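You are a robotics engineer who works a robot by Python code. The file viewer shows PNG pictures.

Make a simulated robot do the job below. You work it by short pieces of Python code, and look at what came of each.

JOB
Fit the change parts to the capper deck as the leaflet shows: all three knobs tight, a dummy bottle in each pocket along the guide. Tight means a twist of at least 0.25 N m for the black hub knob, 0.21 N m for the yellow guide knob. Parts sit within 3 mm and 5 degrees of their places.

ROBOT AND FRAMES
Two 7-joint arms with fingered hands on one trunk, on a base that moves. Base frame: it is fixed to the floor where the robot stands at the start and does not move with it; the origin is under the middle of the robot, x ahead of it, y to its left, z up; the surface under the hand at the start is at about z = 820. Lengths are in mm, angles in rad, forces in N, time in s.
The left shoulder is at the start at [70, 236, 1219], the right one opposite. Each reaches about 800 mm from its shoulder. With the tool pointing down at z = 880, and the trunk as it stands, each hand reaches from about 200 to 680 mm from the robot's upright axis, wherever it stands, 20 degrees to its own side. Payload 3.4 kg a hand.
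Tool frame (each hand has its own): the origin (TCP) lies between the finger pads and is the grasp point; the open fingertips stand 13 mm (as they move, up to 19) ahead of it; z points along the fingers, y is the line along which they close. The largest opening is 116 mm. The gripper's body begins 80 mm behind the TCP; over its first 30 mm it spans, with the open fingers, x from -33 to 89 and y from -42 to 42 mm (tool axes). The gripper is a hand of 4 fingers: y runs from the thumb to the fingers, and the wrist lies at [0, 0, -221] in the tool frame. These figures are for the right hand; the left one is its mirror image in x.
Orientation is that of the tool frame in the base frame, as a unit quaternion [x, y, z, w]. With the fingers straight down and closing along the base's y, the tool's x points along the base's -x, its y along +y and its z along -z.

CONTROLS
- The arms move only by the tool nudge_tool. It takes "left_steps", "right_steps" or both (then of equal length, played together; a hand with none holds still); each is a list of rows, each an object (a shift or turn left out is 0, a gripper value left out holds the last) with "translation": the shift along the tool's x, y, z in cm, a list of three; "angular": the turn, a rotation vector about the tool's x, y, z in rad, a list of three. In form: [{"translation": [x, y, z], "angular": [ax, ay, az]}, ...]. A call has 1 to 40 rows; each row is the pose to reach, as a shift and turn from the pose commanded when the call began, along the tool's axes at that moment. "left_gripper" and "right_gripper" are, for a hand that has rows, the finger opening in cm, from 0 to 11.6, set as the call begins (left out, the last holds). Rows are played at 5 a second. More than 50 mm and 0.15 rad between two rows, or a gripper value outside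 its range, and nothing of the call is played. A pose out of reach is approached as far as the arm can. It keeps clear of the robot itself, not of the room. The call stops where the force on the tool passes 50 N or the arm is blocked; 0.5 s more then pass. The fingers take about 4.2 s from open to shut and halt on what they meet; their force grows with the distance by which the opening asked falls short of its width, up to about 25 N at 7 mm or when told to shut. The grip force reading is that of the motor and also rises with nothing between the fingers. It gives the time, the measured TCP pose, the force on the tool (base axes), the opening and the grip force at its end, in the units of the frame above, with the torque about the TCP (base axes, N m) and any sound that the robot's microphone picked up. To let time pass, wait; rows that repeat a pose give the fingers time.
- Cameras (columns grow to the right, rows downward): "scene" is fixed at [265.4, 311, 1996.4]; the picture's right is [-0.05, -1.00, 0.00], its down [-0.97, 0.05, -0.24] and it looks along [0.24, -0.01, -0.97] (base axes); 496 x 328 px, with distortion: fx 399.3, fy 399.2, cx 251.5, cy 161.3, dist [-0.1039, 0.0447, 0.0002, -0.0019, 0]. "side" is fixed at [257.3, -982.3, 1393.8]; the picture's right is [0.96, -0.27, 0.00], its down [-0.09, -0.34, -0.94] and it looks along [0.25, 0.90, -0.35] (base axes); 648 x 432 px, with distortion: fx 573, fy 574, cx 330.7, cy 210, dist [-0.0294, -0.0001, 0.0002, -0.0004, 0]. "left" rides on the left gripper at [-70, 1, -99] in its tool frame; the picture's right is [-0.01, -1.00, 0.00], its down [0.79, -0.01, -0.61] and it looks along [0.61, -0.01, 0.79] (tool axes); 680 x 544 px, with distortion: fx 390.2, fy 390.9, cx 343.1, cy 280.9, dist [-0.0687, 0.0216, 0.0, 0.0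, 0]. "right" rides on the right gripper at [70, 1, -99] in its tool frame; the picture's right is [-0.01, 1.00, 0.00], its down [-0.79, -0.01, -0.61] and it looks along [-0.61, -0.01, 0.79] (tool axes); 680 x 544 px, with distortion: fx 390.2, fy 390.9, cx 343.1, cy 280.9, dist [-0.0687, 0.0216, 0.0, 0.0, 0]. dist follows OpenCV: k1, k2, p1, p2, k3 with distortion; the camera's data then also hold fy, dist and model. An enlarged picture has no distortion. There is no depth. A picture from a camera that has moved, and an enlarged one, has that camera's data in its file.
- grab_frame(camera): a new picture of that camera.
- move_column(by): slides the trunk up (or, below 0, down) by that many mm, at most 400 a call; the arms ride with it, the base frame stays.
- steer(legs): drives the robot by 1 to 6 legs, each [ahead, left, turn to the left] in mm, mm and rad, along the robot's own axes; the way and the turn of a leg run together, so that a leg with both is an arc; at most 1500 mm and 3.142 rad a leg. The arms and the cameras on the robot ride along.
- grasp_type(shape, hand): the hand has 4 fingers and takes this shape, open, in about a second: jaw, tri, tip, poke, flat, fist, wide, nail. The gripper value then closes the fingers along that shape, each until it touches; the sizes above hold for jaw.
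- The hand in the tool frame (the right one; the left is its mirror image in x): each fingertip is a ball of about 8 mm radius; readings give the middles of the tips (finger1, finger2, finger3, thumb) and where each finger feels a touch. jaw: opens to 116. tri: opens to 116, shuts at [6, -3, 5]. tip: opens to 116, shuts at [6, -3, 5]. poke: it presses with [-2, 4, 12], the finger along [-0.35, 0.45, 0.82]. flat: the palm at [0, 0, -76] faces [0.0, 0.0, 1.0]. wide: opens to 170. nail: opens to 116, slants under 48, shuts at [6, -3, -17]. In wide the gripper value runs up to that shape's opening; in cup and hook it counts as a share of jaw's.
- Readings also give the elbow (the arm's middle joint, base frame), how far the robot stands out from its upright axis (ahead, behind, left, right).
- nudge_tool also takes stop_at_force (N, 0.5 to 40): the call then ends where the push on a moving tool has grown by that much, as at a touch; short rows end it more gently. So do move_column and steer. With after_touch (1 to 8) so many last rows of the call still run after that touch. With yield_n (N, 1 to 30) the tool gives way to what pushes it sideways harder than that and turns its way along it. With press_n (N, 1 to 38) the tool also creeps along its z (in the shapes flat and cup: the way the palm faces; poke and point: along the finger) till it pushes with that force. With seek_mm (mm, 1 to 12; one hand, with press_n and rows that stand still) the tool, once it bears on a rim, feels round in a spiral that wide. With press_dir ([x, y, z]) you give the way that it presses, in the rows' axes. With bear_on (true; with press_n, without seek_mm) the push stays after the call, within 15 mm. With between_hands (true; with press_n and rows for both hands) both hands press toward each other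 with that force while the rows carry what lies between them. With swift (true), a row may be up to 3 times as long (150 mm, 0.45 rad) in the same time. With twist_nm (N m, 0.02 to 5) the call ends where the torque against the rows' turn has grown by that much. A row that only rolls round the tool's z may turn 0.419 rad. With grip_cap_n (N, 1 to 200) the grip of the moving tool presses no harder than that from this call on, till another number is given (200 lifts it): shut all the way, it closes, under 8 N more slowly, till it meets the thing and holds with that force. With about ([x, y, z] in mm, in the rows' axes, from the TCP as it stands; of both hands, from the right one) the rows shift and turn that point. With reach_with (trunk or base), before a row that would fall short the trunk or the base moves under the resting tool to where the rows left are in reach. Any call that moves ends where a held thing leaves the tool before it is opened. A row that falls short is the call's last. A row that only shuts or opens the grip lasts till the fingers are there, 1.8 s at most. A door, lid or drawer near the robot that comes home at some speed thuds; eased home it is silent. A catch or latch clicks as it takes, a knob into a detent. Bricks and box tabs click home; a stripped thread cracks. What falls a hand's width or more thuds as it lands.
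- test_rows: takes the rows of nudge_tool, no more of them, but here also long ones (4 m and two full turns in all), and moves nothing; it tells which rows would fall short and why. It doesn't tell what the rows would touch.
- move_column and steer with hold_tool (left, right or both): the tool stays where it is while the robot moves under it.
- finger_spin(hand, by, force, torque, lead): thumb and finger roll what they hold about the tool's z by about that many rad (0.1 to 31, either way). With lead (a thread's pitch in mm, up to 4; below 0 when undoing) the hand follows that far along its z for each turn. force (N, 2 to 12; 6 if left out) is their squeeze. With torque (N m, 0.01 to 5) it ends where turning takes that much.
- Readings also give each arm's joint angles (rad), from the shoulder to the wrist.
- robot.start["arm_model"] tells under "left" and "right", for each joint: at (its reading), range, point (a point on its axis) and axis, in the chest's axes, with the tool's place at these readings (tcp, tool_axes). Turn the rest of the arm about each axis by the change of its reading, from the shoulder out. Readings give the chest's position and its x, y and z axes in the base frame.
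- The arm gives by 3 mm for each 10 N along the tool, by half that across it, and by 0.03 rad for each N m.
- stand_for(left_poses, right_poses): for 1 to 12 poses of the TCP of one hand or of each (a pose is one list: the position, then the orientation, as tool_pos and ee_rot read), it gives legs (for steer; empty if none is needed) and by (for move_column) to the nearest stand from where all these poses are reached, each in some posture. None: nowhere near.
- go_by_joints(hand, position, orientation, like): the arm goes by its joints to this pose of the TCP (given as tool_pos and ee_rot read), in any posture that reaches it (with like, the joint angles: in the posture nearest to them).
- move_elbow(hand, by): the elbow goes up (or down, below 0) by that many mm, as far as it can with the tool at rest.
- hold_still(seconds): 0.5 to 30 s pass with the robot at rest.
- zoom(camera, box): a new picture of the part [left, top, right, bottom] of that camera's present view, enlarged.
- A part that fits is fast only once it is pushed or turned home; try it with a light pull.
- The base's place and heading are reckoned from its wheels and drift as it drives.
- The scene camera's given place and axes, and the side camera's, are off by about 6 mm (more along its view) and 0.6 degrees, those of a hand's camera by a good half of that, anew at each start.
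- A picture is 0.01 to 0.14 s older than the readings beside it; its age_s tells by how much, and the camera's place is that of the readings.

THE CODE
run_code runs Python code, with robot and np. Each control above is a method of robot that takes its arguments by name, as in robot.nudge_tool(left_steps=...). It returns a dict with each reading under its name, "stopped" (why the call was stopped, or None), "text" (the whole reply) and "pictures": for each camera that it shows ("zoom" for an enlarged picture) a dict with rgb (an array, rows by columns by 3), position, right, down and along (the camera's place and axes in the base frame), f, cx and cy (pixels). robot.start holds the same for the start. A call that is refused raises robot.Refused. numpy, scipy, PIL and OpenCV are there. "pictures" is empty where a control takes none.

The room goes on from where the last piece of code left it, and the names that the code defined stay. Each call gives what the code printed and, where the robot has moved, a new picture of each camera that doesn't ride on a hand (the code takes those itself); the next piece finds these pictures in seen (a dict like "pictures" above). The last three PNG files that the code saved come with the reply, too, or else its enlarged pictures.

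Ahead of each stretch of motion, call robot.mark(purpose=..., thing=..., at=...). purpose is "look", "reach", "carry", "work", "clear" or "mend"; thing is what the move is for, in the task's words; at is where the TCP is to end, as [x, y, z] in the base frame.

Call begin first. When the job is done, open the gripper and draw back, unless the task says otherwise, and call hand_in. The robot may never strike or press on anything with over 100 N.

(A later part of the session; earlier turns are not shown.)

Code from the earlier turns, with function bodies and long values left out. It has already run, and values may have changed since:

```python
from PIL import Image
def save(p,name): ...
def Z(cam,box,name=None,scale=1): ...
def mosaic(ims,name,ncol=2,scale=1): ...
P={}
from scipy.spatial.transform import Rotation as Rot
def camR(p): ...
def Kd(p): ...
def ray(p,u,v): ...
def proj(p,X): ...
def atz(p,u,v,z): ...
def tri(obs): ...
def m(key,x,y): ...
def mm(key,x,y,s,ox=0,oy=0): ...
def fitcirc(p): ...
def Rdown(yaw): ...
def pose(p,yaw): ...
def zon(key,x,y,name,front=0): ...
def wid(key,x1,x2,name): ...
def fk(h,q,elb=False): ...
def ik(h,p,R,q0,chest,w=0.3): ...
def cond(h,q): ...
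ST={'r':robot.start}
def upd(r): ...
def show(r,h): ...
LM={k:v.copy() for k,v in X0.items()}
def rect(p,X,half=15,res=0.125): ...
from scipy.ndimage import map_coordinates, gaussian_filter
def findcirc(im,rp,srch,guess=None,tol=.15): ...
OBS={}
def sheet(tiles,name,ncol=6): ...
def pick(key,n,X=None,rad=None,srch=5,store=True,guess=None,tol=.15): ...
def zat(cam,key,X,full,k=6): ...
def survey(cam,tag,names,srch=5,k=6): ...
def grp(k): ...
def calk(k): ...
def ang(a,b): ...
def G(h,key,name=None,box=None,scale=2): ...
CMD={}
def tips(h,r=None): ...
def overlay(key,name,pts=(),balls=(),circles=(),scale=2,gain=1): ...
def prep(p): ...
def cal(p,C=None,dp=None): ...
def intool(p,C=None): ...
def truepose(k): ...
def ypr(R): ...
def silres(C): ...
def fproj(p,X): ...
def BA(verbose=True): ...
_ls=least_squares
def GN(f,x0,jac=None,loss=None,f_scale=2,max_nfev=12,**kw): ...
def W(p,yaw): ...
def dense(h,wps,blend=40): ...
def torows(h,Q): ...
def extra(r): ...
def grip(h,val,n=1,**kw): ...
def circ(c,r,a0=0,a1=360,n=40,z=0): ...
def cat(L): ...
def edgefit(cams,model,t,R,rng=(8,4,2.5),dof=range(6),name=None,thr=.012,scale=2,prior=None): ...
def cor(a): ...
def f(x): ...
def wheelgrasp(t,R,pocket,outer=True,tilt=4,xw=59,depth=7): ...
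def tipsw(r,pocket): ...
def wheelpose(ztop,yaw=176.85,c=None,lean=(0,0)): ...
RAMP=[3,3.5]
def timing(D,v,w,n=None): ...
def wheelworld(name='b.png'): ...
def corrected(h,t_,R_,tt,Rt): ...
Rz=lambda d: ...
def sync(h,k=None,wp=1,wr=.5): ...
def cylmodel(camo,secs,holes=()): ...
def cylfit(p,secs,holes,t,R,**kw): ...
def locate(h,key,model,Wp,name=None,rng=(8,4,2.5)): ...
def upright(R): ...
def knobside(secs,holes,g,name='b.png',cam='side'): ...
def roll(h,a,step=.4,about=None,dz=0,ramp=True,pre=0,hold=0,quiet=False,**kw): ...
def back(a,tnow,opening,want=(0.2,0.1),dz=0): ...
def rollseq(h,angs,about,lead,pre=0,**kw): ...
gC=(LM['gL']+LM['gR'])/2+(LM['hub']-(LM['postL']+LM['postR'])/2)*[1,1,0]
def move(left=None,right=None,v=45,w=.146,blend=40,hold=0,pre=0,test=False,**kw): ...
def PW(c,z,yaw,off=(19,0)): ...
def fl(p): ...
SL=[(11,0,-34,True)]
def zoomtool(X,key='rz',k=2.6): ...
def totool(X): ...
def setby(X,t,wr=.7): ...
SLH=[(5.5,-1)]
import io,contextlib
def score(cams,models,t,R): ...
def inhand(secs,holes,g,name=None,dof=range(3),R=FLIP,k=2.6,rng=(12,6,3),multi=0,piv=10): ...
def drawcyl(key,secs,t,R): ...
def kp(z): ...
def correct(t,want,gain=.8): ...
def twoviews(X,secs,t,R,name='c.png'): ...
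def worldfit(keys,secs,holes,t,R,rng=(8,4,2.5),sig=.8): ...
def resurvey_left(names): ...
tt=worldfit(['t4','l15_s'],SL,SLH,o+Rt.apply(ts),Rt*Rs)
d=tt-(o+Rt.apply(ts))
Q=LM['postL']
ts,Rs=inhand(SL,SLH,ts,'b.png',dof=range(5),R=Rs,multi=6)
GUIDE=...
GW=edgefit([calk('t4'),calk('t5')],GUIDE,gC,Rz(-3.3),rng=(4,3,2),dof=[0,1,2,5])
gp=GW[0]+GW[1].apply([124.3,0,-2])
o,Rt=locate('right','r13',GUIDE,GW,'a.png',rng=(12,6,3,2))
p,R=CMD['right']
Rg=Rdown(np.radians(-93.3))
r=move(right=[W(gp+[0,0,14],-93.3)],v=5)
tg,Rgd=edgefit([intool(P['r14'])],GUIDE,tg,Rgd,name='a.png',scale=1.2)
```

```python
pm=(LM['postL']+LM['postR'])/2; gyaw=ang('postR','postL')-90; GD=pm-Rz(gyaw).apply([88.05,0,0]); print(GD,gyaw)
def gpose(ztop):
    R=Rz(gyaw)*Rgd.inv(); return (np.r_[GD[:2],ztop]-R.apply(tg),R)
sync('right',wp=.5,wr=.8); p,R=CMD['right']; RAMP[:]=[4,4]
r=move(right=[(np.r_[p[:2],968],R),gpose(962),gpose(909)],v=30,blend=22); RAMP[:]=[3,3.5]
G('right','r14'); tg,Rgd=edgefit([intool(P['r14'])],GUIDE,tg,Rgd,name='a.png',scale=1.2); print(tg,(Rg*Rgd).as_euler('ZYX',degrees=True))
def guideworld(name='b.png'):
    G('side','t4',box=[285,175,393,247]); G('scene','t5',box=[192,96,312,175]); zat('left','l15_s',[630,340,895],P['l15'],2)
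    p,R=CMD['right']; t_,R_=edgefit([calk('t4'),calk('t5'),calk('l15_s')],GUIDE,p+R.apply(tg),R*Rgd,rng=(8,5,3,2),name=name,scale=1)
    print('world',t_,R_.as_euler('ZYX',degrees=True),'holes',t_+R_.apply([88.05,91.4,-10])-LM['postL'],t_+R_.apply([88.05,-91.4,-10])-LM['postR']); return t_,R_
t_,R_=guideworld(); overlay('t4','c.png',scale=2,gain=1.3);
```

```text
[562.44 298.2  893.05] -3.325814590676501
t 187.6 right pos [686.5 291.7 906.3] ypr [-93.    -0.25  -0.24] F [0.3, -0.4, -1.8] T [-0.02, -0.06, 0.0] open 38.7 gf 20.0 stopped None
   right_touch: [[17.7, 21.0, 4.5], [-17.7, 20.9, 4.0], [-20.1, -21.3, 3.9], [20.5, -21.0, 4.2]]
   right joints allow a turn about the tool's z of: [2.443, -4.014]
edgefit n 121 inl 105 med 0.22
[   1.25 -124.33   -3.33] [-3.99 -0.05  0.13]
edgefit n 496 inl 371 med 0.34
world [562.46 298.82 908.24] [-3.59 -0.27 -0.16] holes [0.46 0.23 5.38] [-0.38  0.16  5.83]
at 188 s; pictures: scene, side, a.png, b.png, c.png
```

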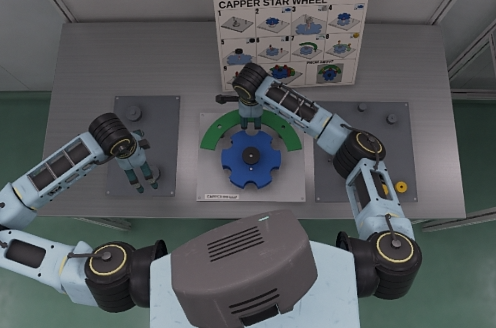

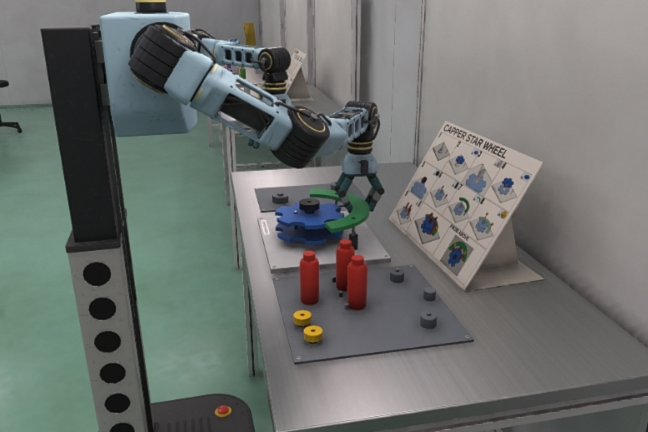

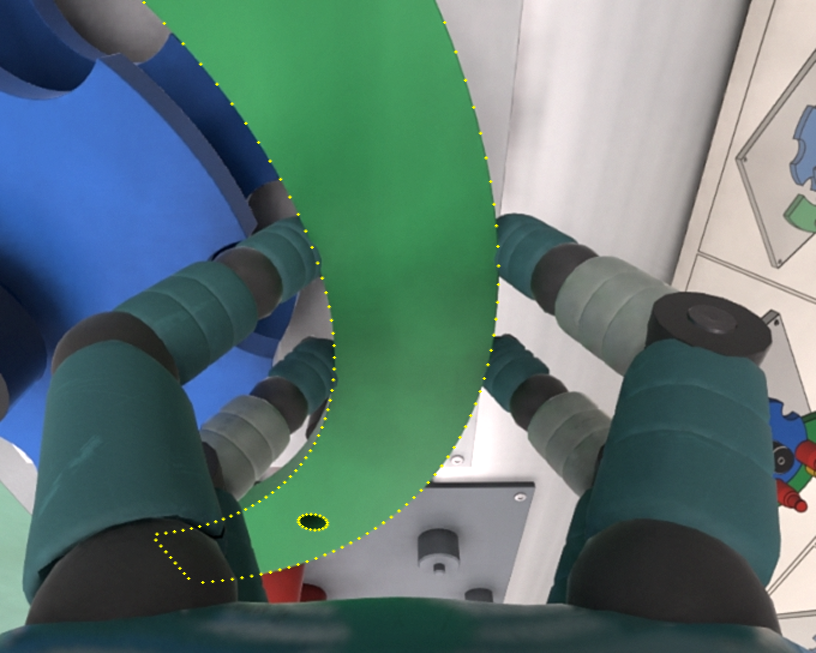

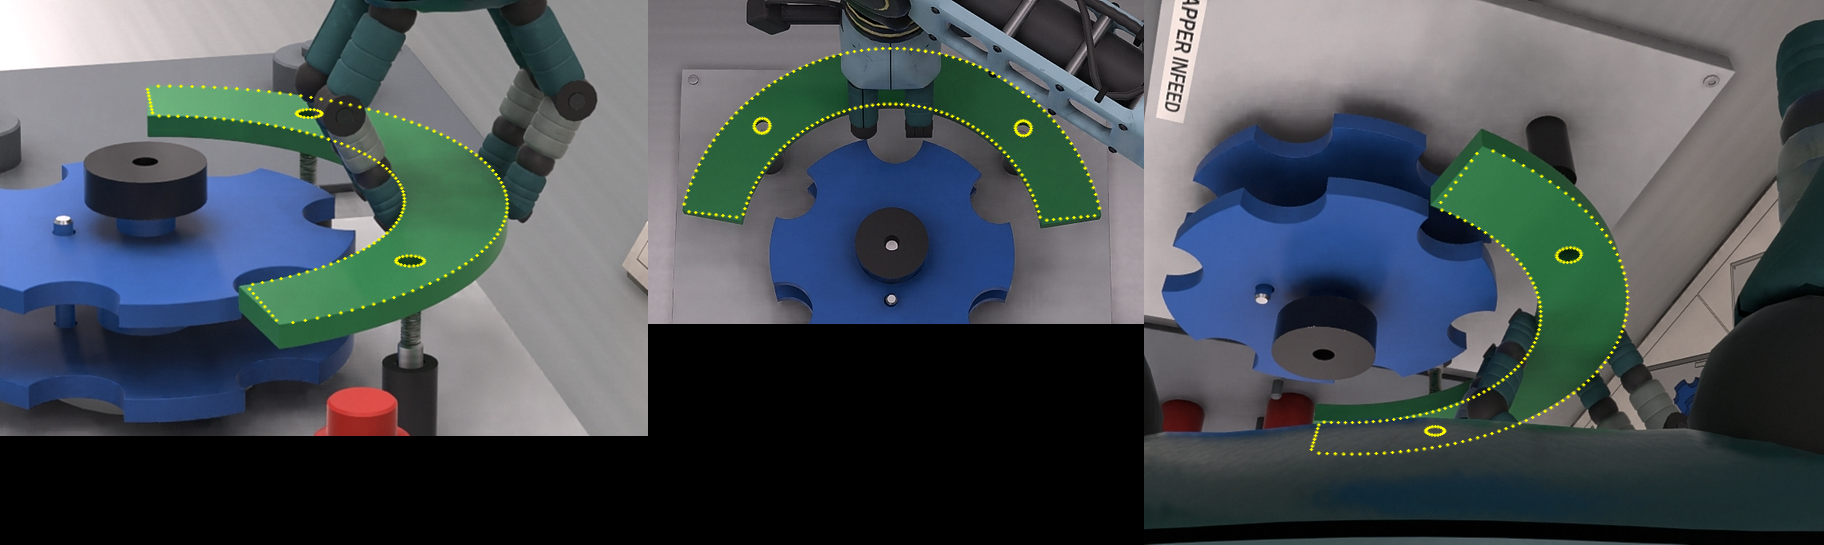

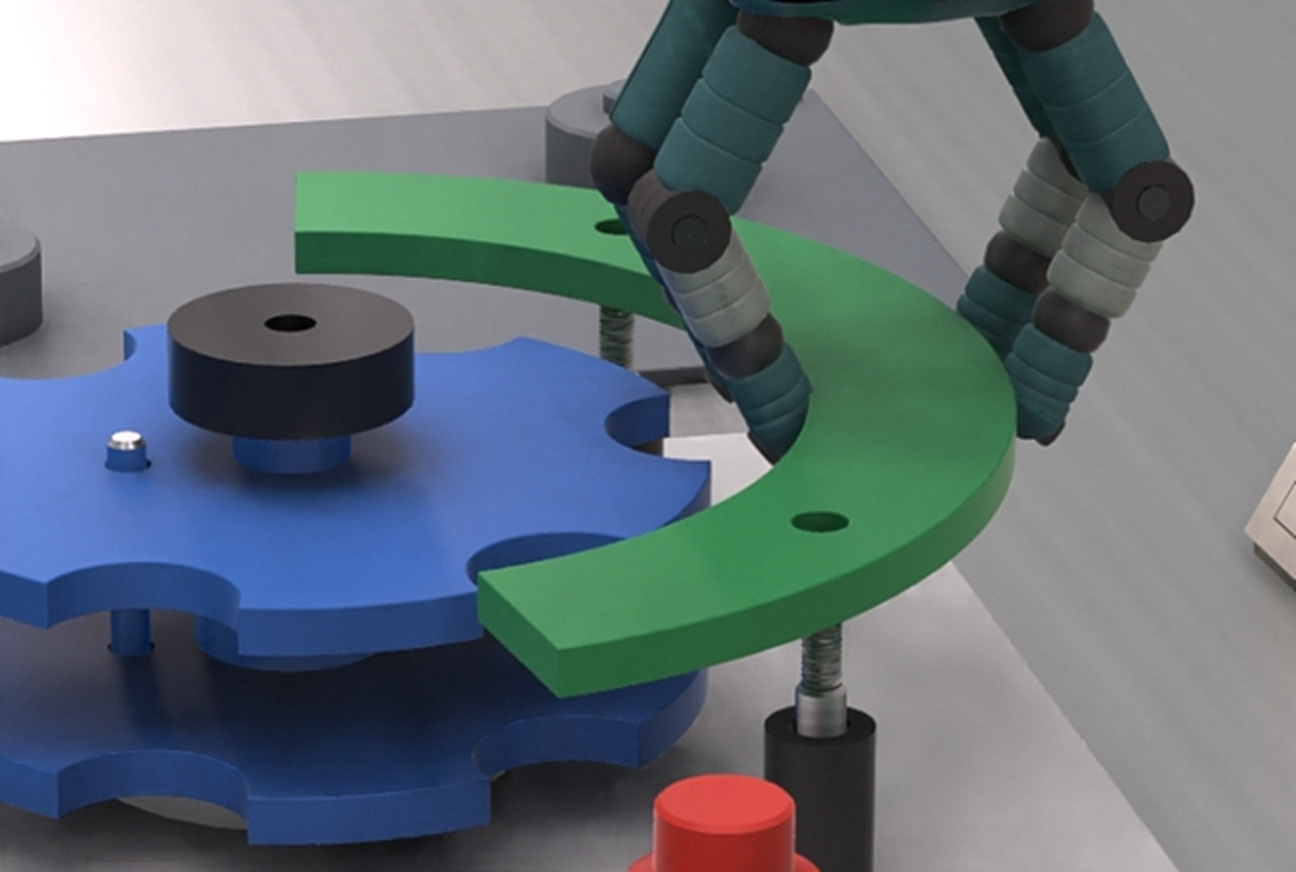

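```python
r=move(right=[corrected('right',t_,R_,[*GD[:2],905],Rz(gyaw)),corrected('right',t_,R_,[*GD[:2],892.5],Rz(gyaw))],v=3,blend=1,stop_at_force=4)
t_,R_=guideworld(None); overlay('t4','c.png',scale=2,gain=1.3); G('right','r14','a.png',scale=1.2);
```

```text
t 189.7 right pos [686.  291.8 889.4] ypr [-92.51  -0.26  -0.72] F [0.5, -0.1, -1.5] T [0.0, -0.03, 0.0] open 38.8 gf 19.7 stopped None
   right_touch: [[17.8, 20.9, 3.8], [-18.4, 21.0, 4.6], [-19.5, -20.5, 3.8], [19.8, -21.3, 4.2]]
   right joints allow a turn about the tool's z of: [2.443, -4.014]
edgefit n 497 inl 335 med 0.36
world [563.38 298.22 892.33] [-3.19  0.17 -0.22] holes [  0.71   0.27 -11.32] [  1.14   0.12 -10.66]
at 190 s; pictures: scene, side, c.png, a.png
```

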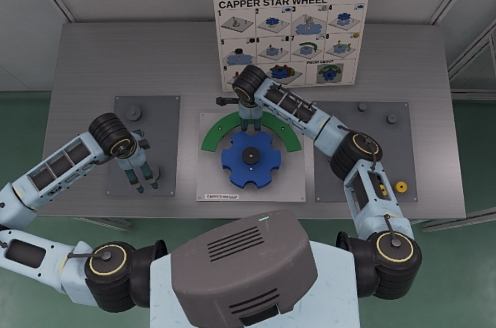

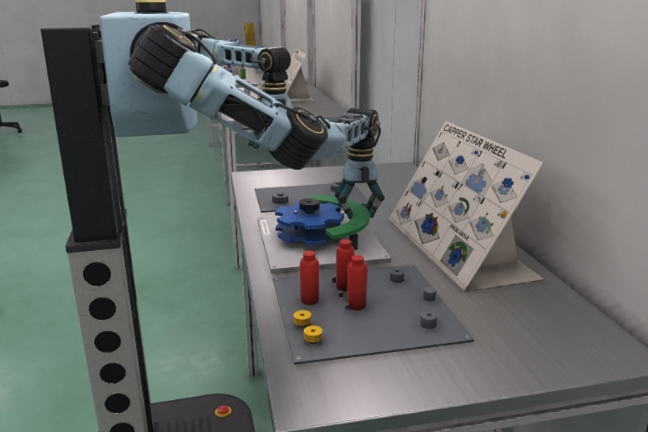

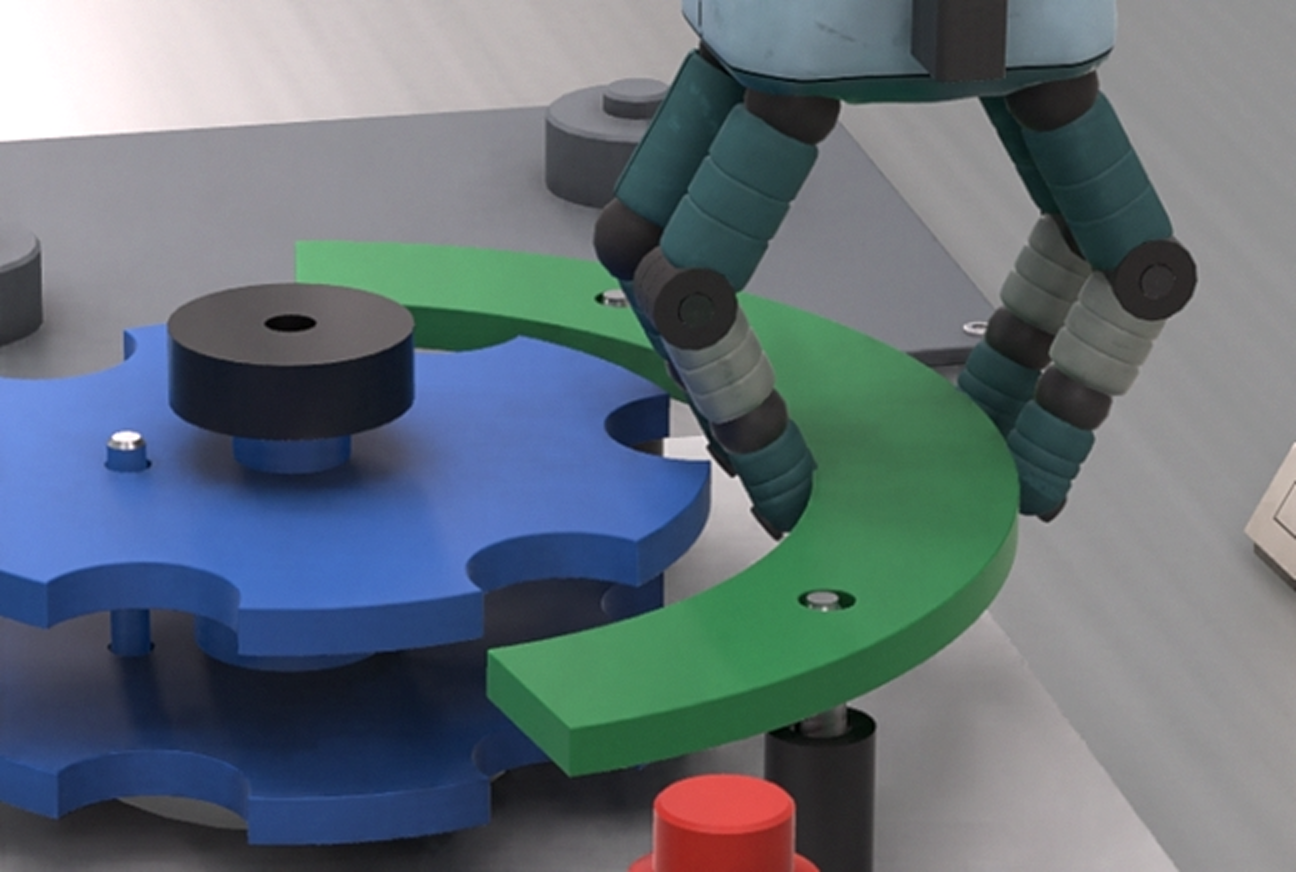

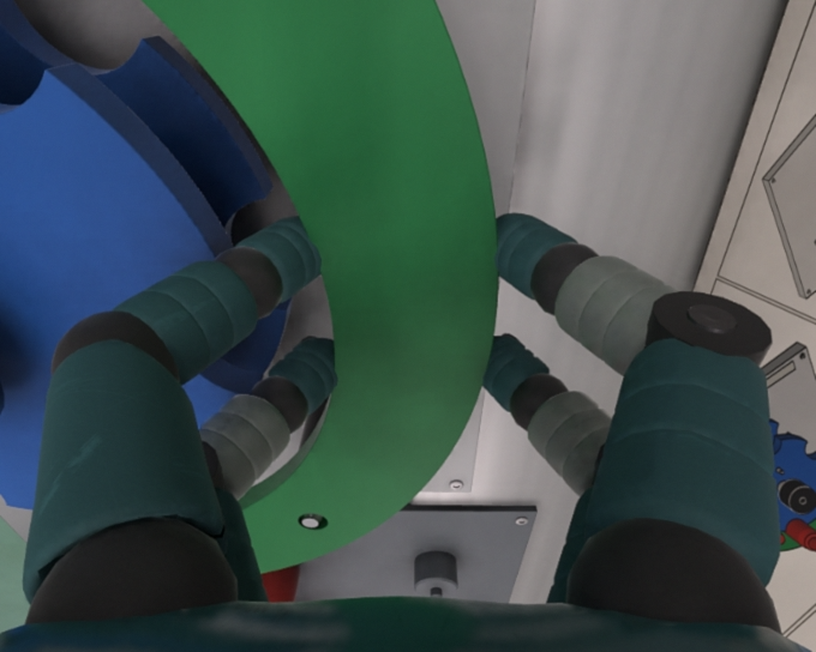

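```python
r=move(right=[corrected('right',t_,R_,[GD[0]+.35,GD[1],886],Rz(gyaw+.05))],v=2,stop_at_force=3)
t_,R_=guideworld(None); overlay('t4','a.png',scale=1.4,gain=1.3)
r=grip('right',4.5)
G('side','t4',box=[285,175,393,247]); G('scene','t5',box=[192,96,312,175]); zat('left','l15_s',[630,340,880],P['l15'],2)
t_,R_=edgefit([calk('t4'),calk('t5'),calk('l15_s')],GUIDE,[*GD[:2],877],Rz(gyaw),rng=(8,5,3,2),name='b.png',scale=1); print(t_,R_.as_euler('ZYX',degrees=True))
```

```text
t 191.8 right pos [686.  292.4 884.8] ypr [-92.59  -0.1   -0.89] F [-0.1, -1.2, -1.6] T [0.01, -0.01, -0.04] open 38.8 gf 20.3 stopped stopped in row 6 (right hand): the force on the tool changed by as much as was asked; the commanded pose now lies on the row's line, as far along as the tool got
   right_touch: [[18.4, 21.7, 4.6], [-18.0, 21.1, 4.0], [-18.8, -20.8, 3.9], [20.6, -21.7, 3.6]]
   right joints allow a turn about the tool's z of: [2.443, -4.014]
   stopped in row 6 (right hand): the force on the tool changed by as much as was asked; the commanded pose now lies on the row's line, as far along as the tool got
edgefit n 493 inl 329 med 0.41
world [563.58 298.37 888.63] [-3.1   0.41 -0.18] holes [  0.72   0.58 -15.31] [  1.44   0.42 -14.78]
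t 192.5 right pos [686.9 292.  885.3] ypr [-92.84  -0.17  -0.48] F [3.6, 1.9, 0.3] T [0.03, 0.13, -0.14] open 41.8 gf 0.1 stopped None
[[18.6, 29.5, 4.0], [-18.4, 28.7, 5.0], [-19.6, -29.1, 4.4], [18.2, -26.8, 3.2]]
   left_mean force: [0.05, 0.05, -0.19]
   right_mean force: [2.34, 0.77, -0.62]
   right_touch: [-, -, -, [17.8, -42.5, -9.4]]
   right joints allow a turn about the tool's z of: [2.443, -4.014]
edgefit n 265 inl 164 med 0.44
[564.44 298.16 877.62] [-3.95 -0.26  0.07]
at 193 s; pictures: scene, side, a.png, b.png
```

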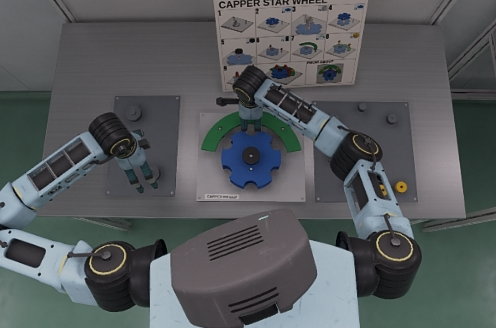

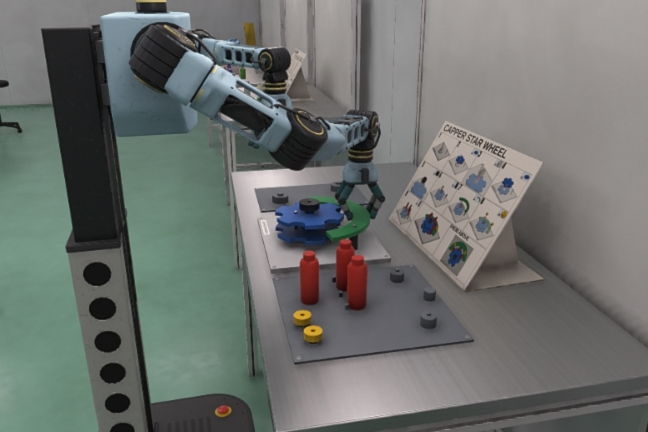

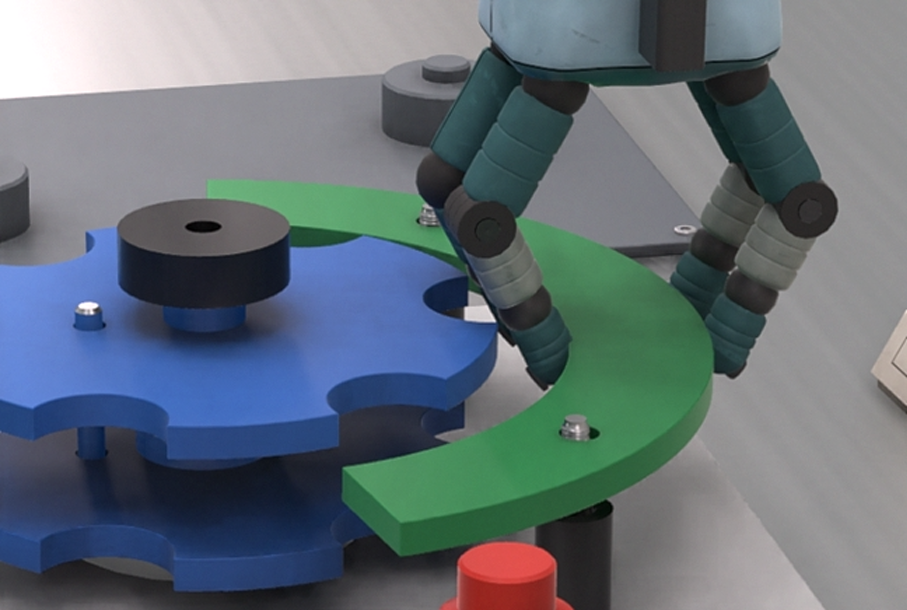

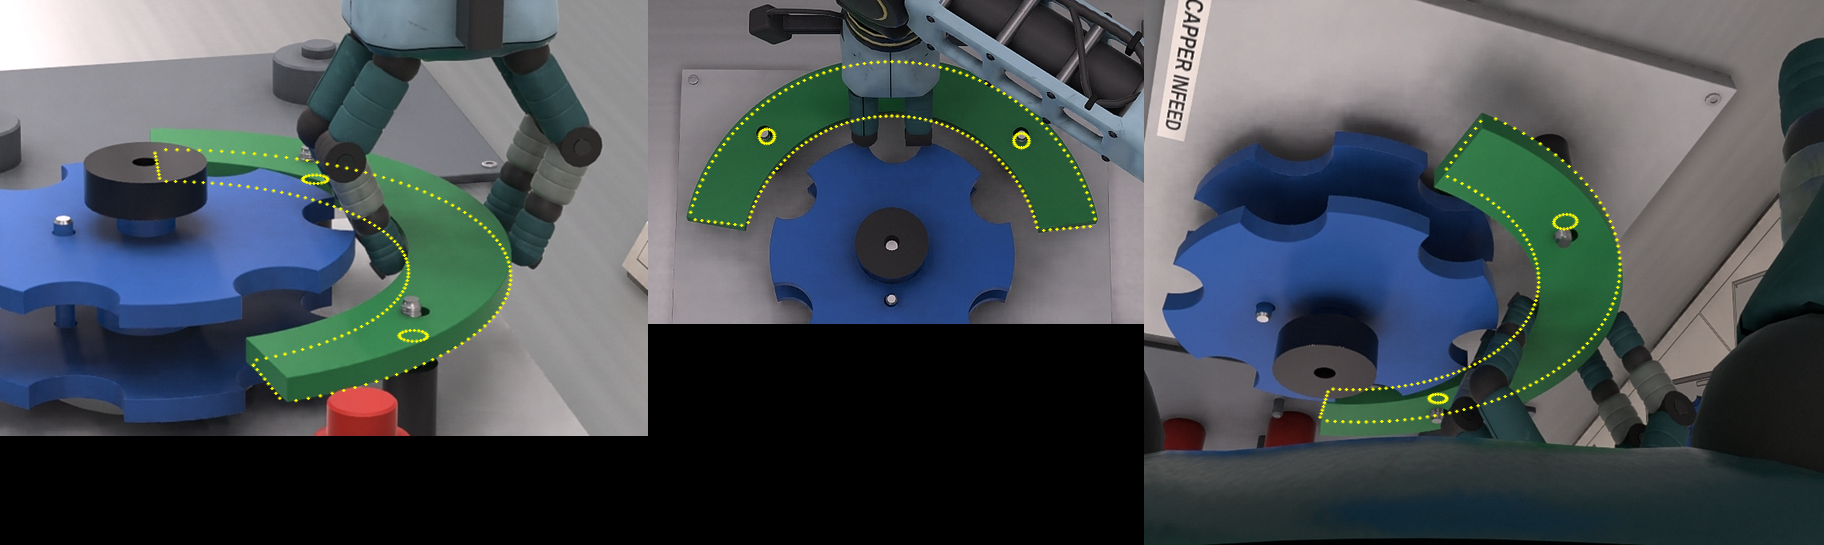

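```python
def guidefit(t,R,name='b.png'):
    G('side','t4',box=[285,175,393,247]); G('scene','t5',box=[192,96,312,175]); zat('left','l15_s',[630,340,880],P['l15'],2); cams=[calk('t4'),calk('t5'),calk('l15_s')]; best=None
    for dz in (0,-4,-8,-11):
        with contextlib.redirect_stdout(io.StringIO()): a,b=edgefit(cams,GUIDE,np.array(t)+[0,0,dz],R,rng=(8,5,3))
        s=score(cams,[GUIDE]*3,a,b)
        if best is None or s>best[0]: best=(s,a,b)
    t_,R_=edgefit(cams,GUIDE,best[1],best[2],rng=(3,2),name=name,scale=1)
    print('world',t_,R_.as_euler('ZYX',degrees=True),'holes',t_+R_.apply([88.05,91.4,-10])-LM['postL']*[1,1,0],t_+R_.apply([88.05,-91.4,-10])-LM['postR']*[1,1,0]); return t_,R_
t_,R_=guidefit([564,298.2,887.6],Rz(gyaw))
zat('side','t6',LM['postR']-[0,0,12],P['t0'],10); zat('left','l15_t',LM['postL']-[0,0,12],P['l15'],6); zoomtool([-91,-37,-3],k=6)
Image.fromarray(np.hstack([np.clip(P[k]['rgb'][:436]*1.4,0,255).astype(np.uint8) for k in('t6','l15_t','rz')])).save('c.png')
G('right','r14'); tg2,Rgd2=edgefit([intool(P['r14'])],GUIDE,tg,Rgd,name='a.png',scale=1.2); print(tg2,(Rg*Rgd2).as_euler('ZYX',degrees=True),tg2+Rgd2.apply([124.3,0,0]))
```

```text
edgefit n 482 inl 330 med 0.41
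world [564.31 298.33 887.41] [-3.15 -0.13  0.1 ] holes [  1.63   0.5  877.77] [  2.17   0.34 877.44]
edgefit n 123 inl 104 med 0.2
[   0.96 -123.94   -2.48] [-3.93 -0.21  0.36] [-0.4   0.36 -2.93]
at 193 s; pictures: b.png, a.png
```

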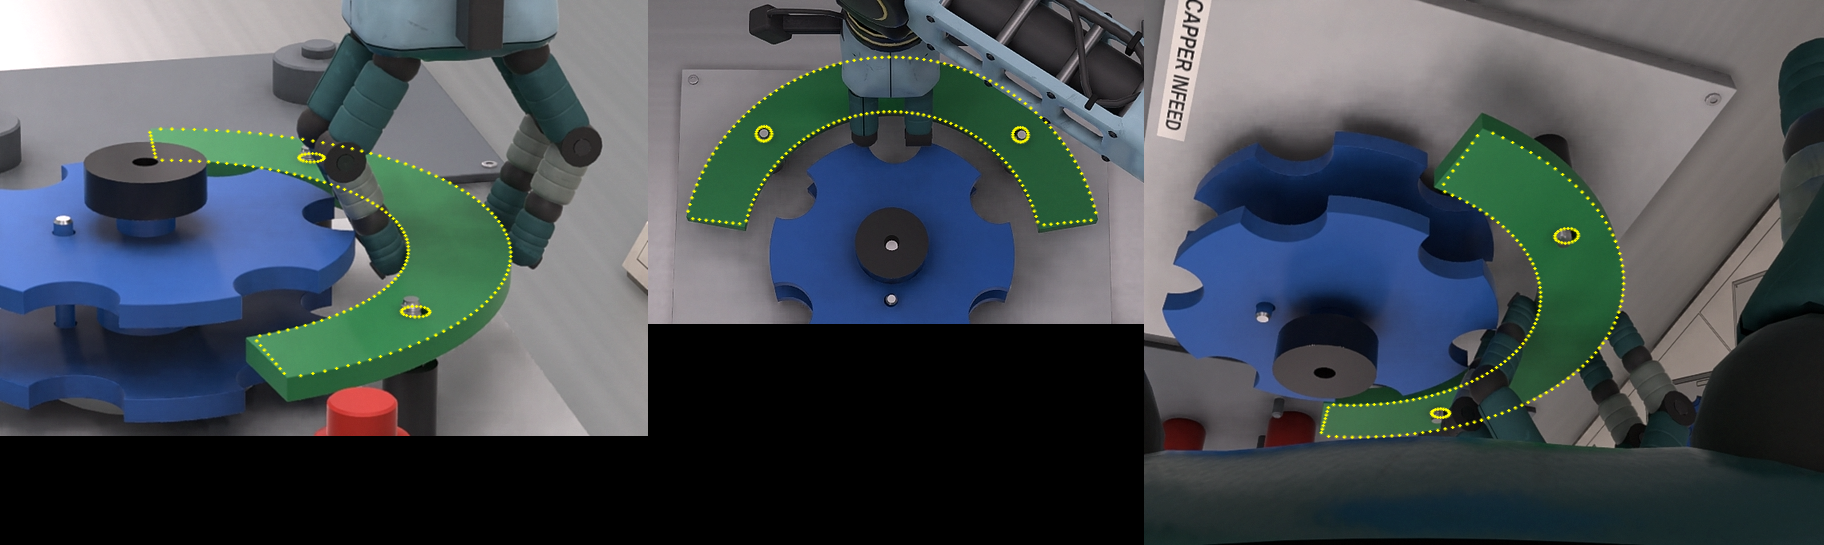

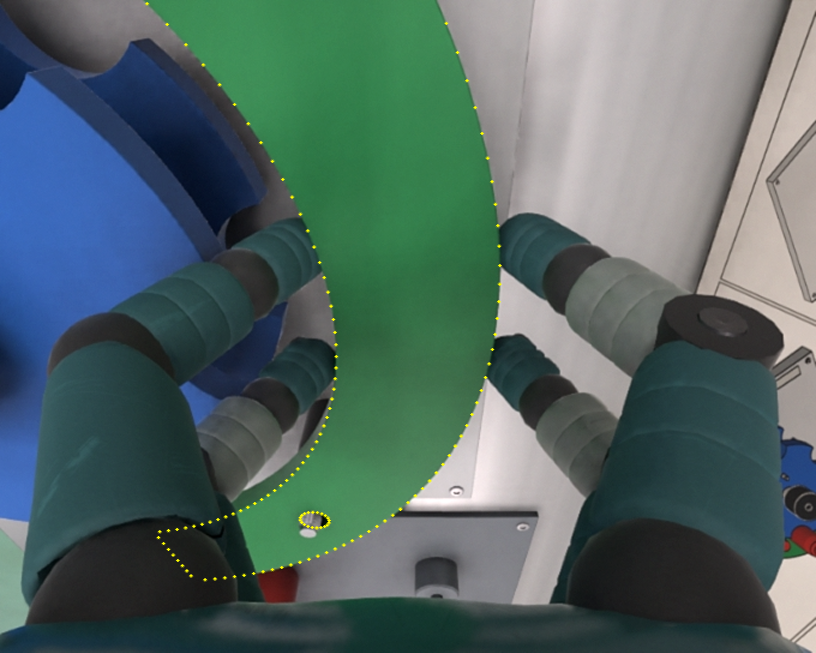

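```python
robot.mark(purpose='clear',thing='green guide',at=[685,292,894])
p,R=CMD['right']
r=move(right=[(p+[-1.5,0,9],R)],v=3); print(r['right_fingertips'])
t_,R_=guidefit([563,298.2,888],Rz(gyaw))
```

```text
t 194.2 right pos [686.4 291.5 894.5] ypr [-92.59  -0.17  -0.32] F [1.5, -0.7, 0.2] T [0.0, 0.03, 0.01] open 44.2 gf 0.1 stopped None
   right_touch: [-, -, -, [19.2, -41.0, -2.3]]
   right joints allow a turn about the tool's z of: [2.443, -4.014]
[[18.6, 29.5, 4.0], [-18.4, 28.7, 5.0], [-19.6, -29.1, 4.4], [17.7, -29.6, 3.8]]
edgefit n 469 inl 313 med 0.38
world [562.65 298.33 876.45] [-3.96  0.12 -0.01] holes [  1.14  -0.83 866.27] [ -0.88  -0.83 866.28]
at 194 s; pictures: scene, side, b.png
```

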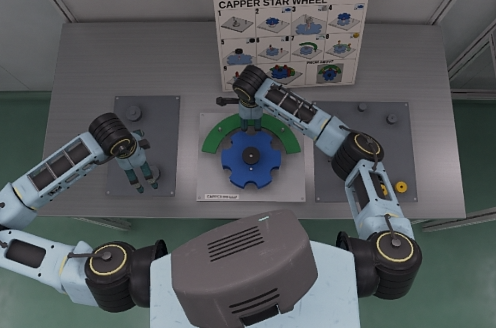

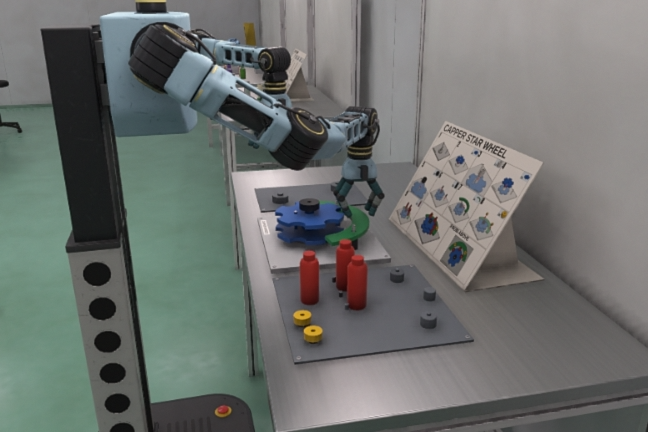

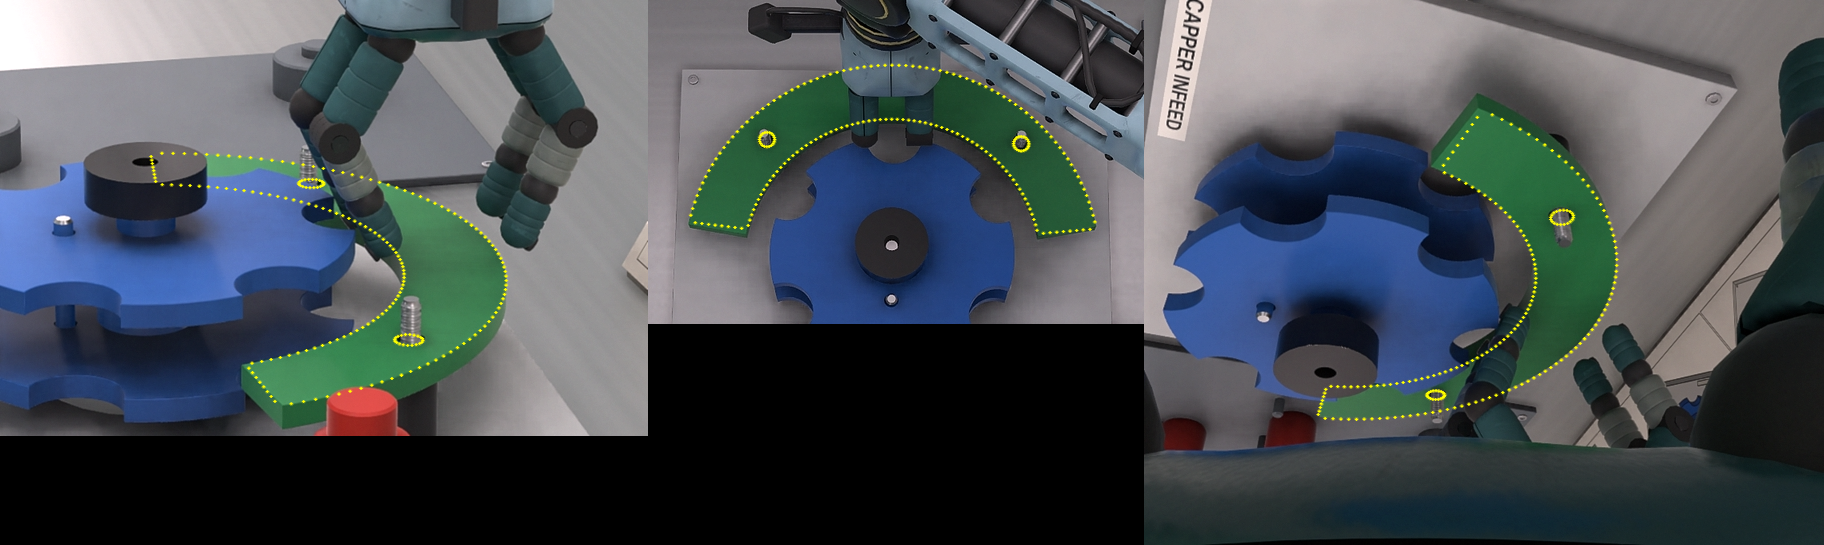

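```python
GS=(t_,R_); sync('right',wp=.6,wr=.8); p,R=CMD['right']; Y=LM['y1'].copy()
YK=[(16,0,-13.1,True)]; YKH=[(4.25,0)]
robot.mark(purpose='reach',thing='yellow guide knob',at=[float(Y[0]),float(Y[1]),843.7])
r=move(right=[(np.r_[p[:2]+[4,0],968],R),W([Y[0],Y[1],962],15),W([Y[0],Y[1],868],15)],right_gripper=2.6,blend=25)
def approach(secs,holes,Y,z,yaw,off=(0,0),gain=.8,name='b.png'):
    ts,_=inhand(secs,holes,totool(Y),None,multi=6)
    p,R=CMD['right']; err=R.apply(ts-R.inv().apply(Y-p)); print('err',err); assert np.linalg.norm(err)<7
    CMD['right']=(p-gain*err,Rot.concatenate([R,Rot.from_quat(ST['r']['right_ee_rot'])]).mean())
    r=move(right=[PW(Y,p[2]-6,yaw,off),PW(Y,z,yaw,off)],v=12,blend=3)
    return inhand(secs,holes,[off[0],off[1],z-Y[2]],name,multi=6)[0]
ts=approach(YK,YKH,Y,843.7,15); print(ST['r']['right_fingertips'])
```

```text
t 199.3 right pos [457.1 -84.5 867.4] ypr [14.93  0.1   0.13] F [0.9, 0.4, 0.5] T [0.0, 0.03, 0.01] open 26.7 gf 0.1 stopped None
   right joints allow a turn about the tool's z of: [4.189, -1.745]
edgefit n 114 inl 107 med 0.2
in hand [ 0.34 -0.19 21.08] [  0.   0. 100.]
err [-0.28 -0.27 -0.17]
t 200.7 right pos [455.7 -85.6 842.4] ypr [15.06  0.08  0.24] F [0.6, -0.7, -1.1] T [0.0, -0.03, -0.04] open 26.7 gf 0.0 stopped None
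   right joints allow a turn about the tool's z of: [4.189, -1.745]
edgefit n 114 inl 107 med 0.22
in hand [-0.5   0.31 -4.34] [  0.   0. 100.]
[[18.4, 20.9, 4.3], [-19.4, 20.5, 4.3], [-18.8, -21.1, 4.9], [17.6, -21.3, 3.7]]
at 201 s; pictures: scene, side, b.png
```

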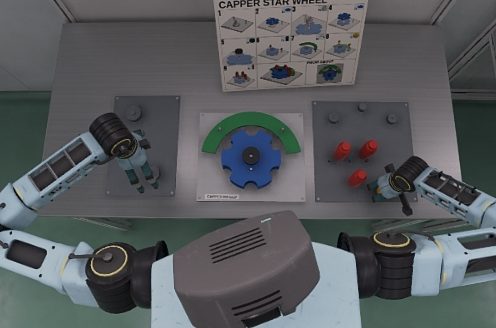

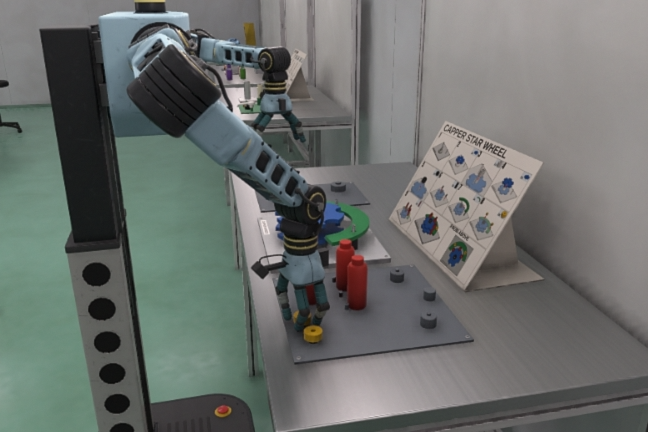

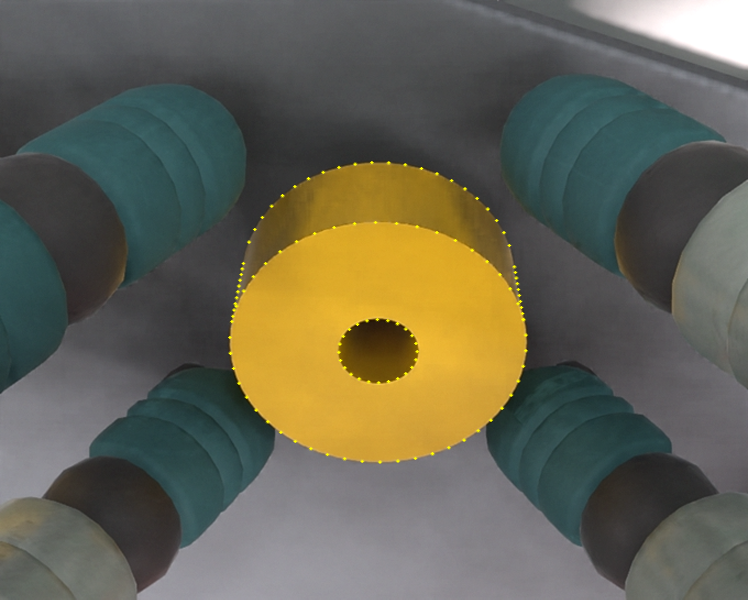

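```python
r=grip('right',0.0,n=2,grip_cap_n=10)
ts,Rs=inhand(YK,YKH,ts,'b.png',dof=range(5),multi=10)
```

```text
t 202.4 right pos [455.7 -85.5 842.4] ypr [14.93  0.08  0.24] F [0.4, 1.3, 0.1] T [-0.01, 0.0, 0.02] open 7.9 gf 10.1 stopped None
[[19.4, 7.3, 3.7], [-18.6, 9.1, 3.7], [-18.0, -9.4, 4.3], [19.5, -9.6, 2.9]]
   left_mean force: [-0.13, -0.09, 0.14]
   right_mean force: [0.04, -0.01, 0.0]
   right_touch: [[14.3, 6.3, 3.6], [-14.1, 5.7, 4.0], [-13.5, -6.7, 4.6], [14.5, -5.2, 3.1]]
   right joints allow a turn about the tool's z of: [4.189, -1.745]
edgefit n 97 inl 83 med 0.36
in hand [ 0.32 -0.21 -5.37] [  0.17   0.38 100.  ]
at 202 s; pictures: scene, side, b.png
```

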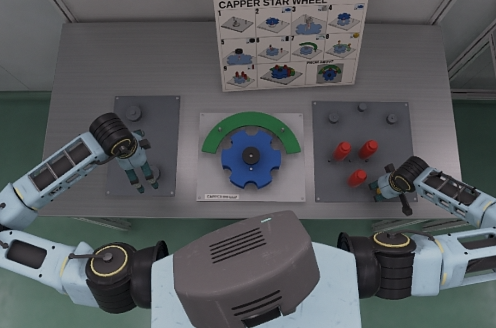

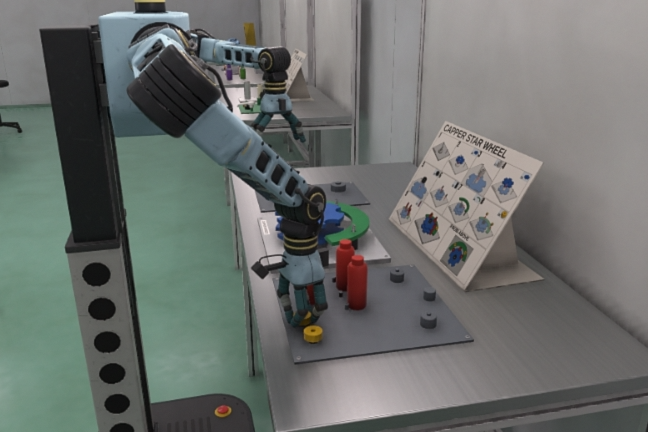

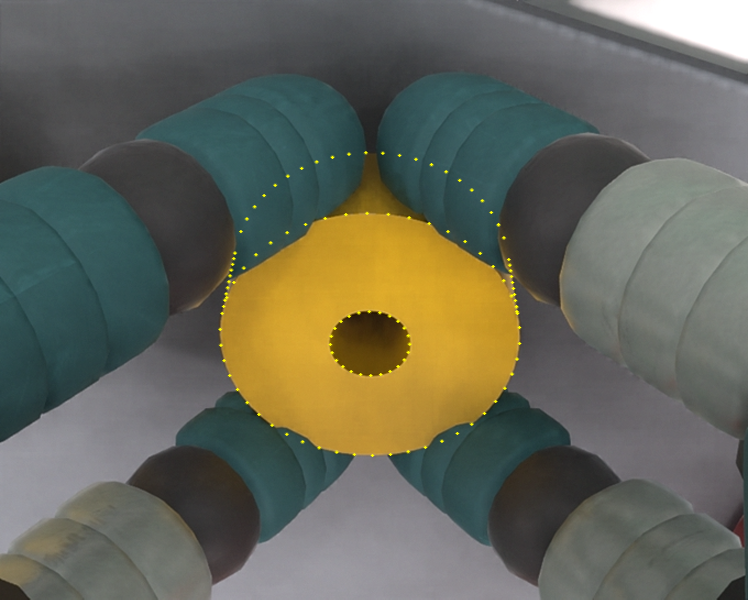

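```python
Q=LM['postL']; p,R=CMD['right']
robot.mark(purpose='carry',thing='yellow guide knob',at=[float(Q[0]),float(Q[1]),898])
r=move(right=[(np.r_[p[:2],975],R),W([Q[0],Q[1],965],100),W([Q[0],Q[1],914],100)],v=38,blend=22)
ts,Rs=inhand(YK,YKH,ts,None,dof=range(5),R=Rs,multi=8)
G('right','r15'); o,Rt=locate('right','r15',GUIDE,GS,'a.png',rng=(12,6,3,2))
o2,Rt2=truepose('r15'); print(o2,ypr(Rt2)); Rt=Rot.concatenate([Rt,Rt2,Rt2]).mean(); o=(o+o2)/2
YKF=YK+[(9,-16,-21.1,False)]
twoviews(Q+[0,0,8],YKF,o+Rt.apply(ts),Rt*Rs)
tt=worldfit(['t4','l15_s'],YKF,YKH,o+Rt.apply(ts),Rt*Rs,sig=1.2); d=tt-(o+Rt.apply(ts)); print(d); twoviews(Q+[0,0,8],YKF,tt,Rt*Rs)
print('bottom',tt+(Rt*Rs).apply([0,0,-21.1])-Q,(Rt*Rs).apply([0,0,100]))
```

```text
t 208.1 right pos [654.8 384.  914.1] ypr [99.98 -0.09  0.07] F [-0.3, -0.6, -0.2] T [0.01, 0.01, 0.0] open 6.3 gf 10.1 stopped None
   right_touch: [[14.2, 5.9, 5.5], [-14.1, 6.5, 5.2], [-14.6, -6.9, 4.5], [15.4, -6.3, 3.0]]
   right joints allow a turn about the tool's z of: [4.363, -0.698]
edgefit n 87 inl 69 med 0.43
in hand [ 0.13  0.57 -4.47] [-0.75 -2.92 99.95]
edgefit n 57 inl 41 med 0.3
tool by vision [664.87 381.83 914.13] [97.16  2.06  8.02] cmd [655.64 384.27 914.  ] [100.   0.   0.]
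[654.98 382.56 913.5 ] [99.96 -0.07  0.08]
[ 0.67 -0.26 -0.43]
bottom [ 4.24 -2.6   3.75] [ 1.78  0.58 99.98]
at 208 s; pictures: scene, side, a.png, c.png
```

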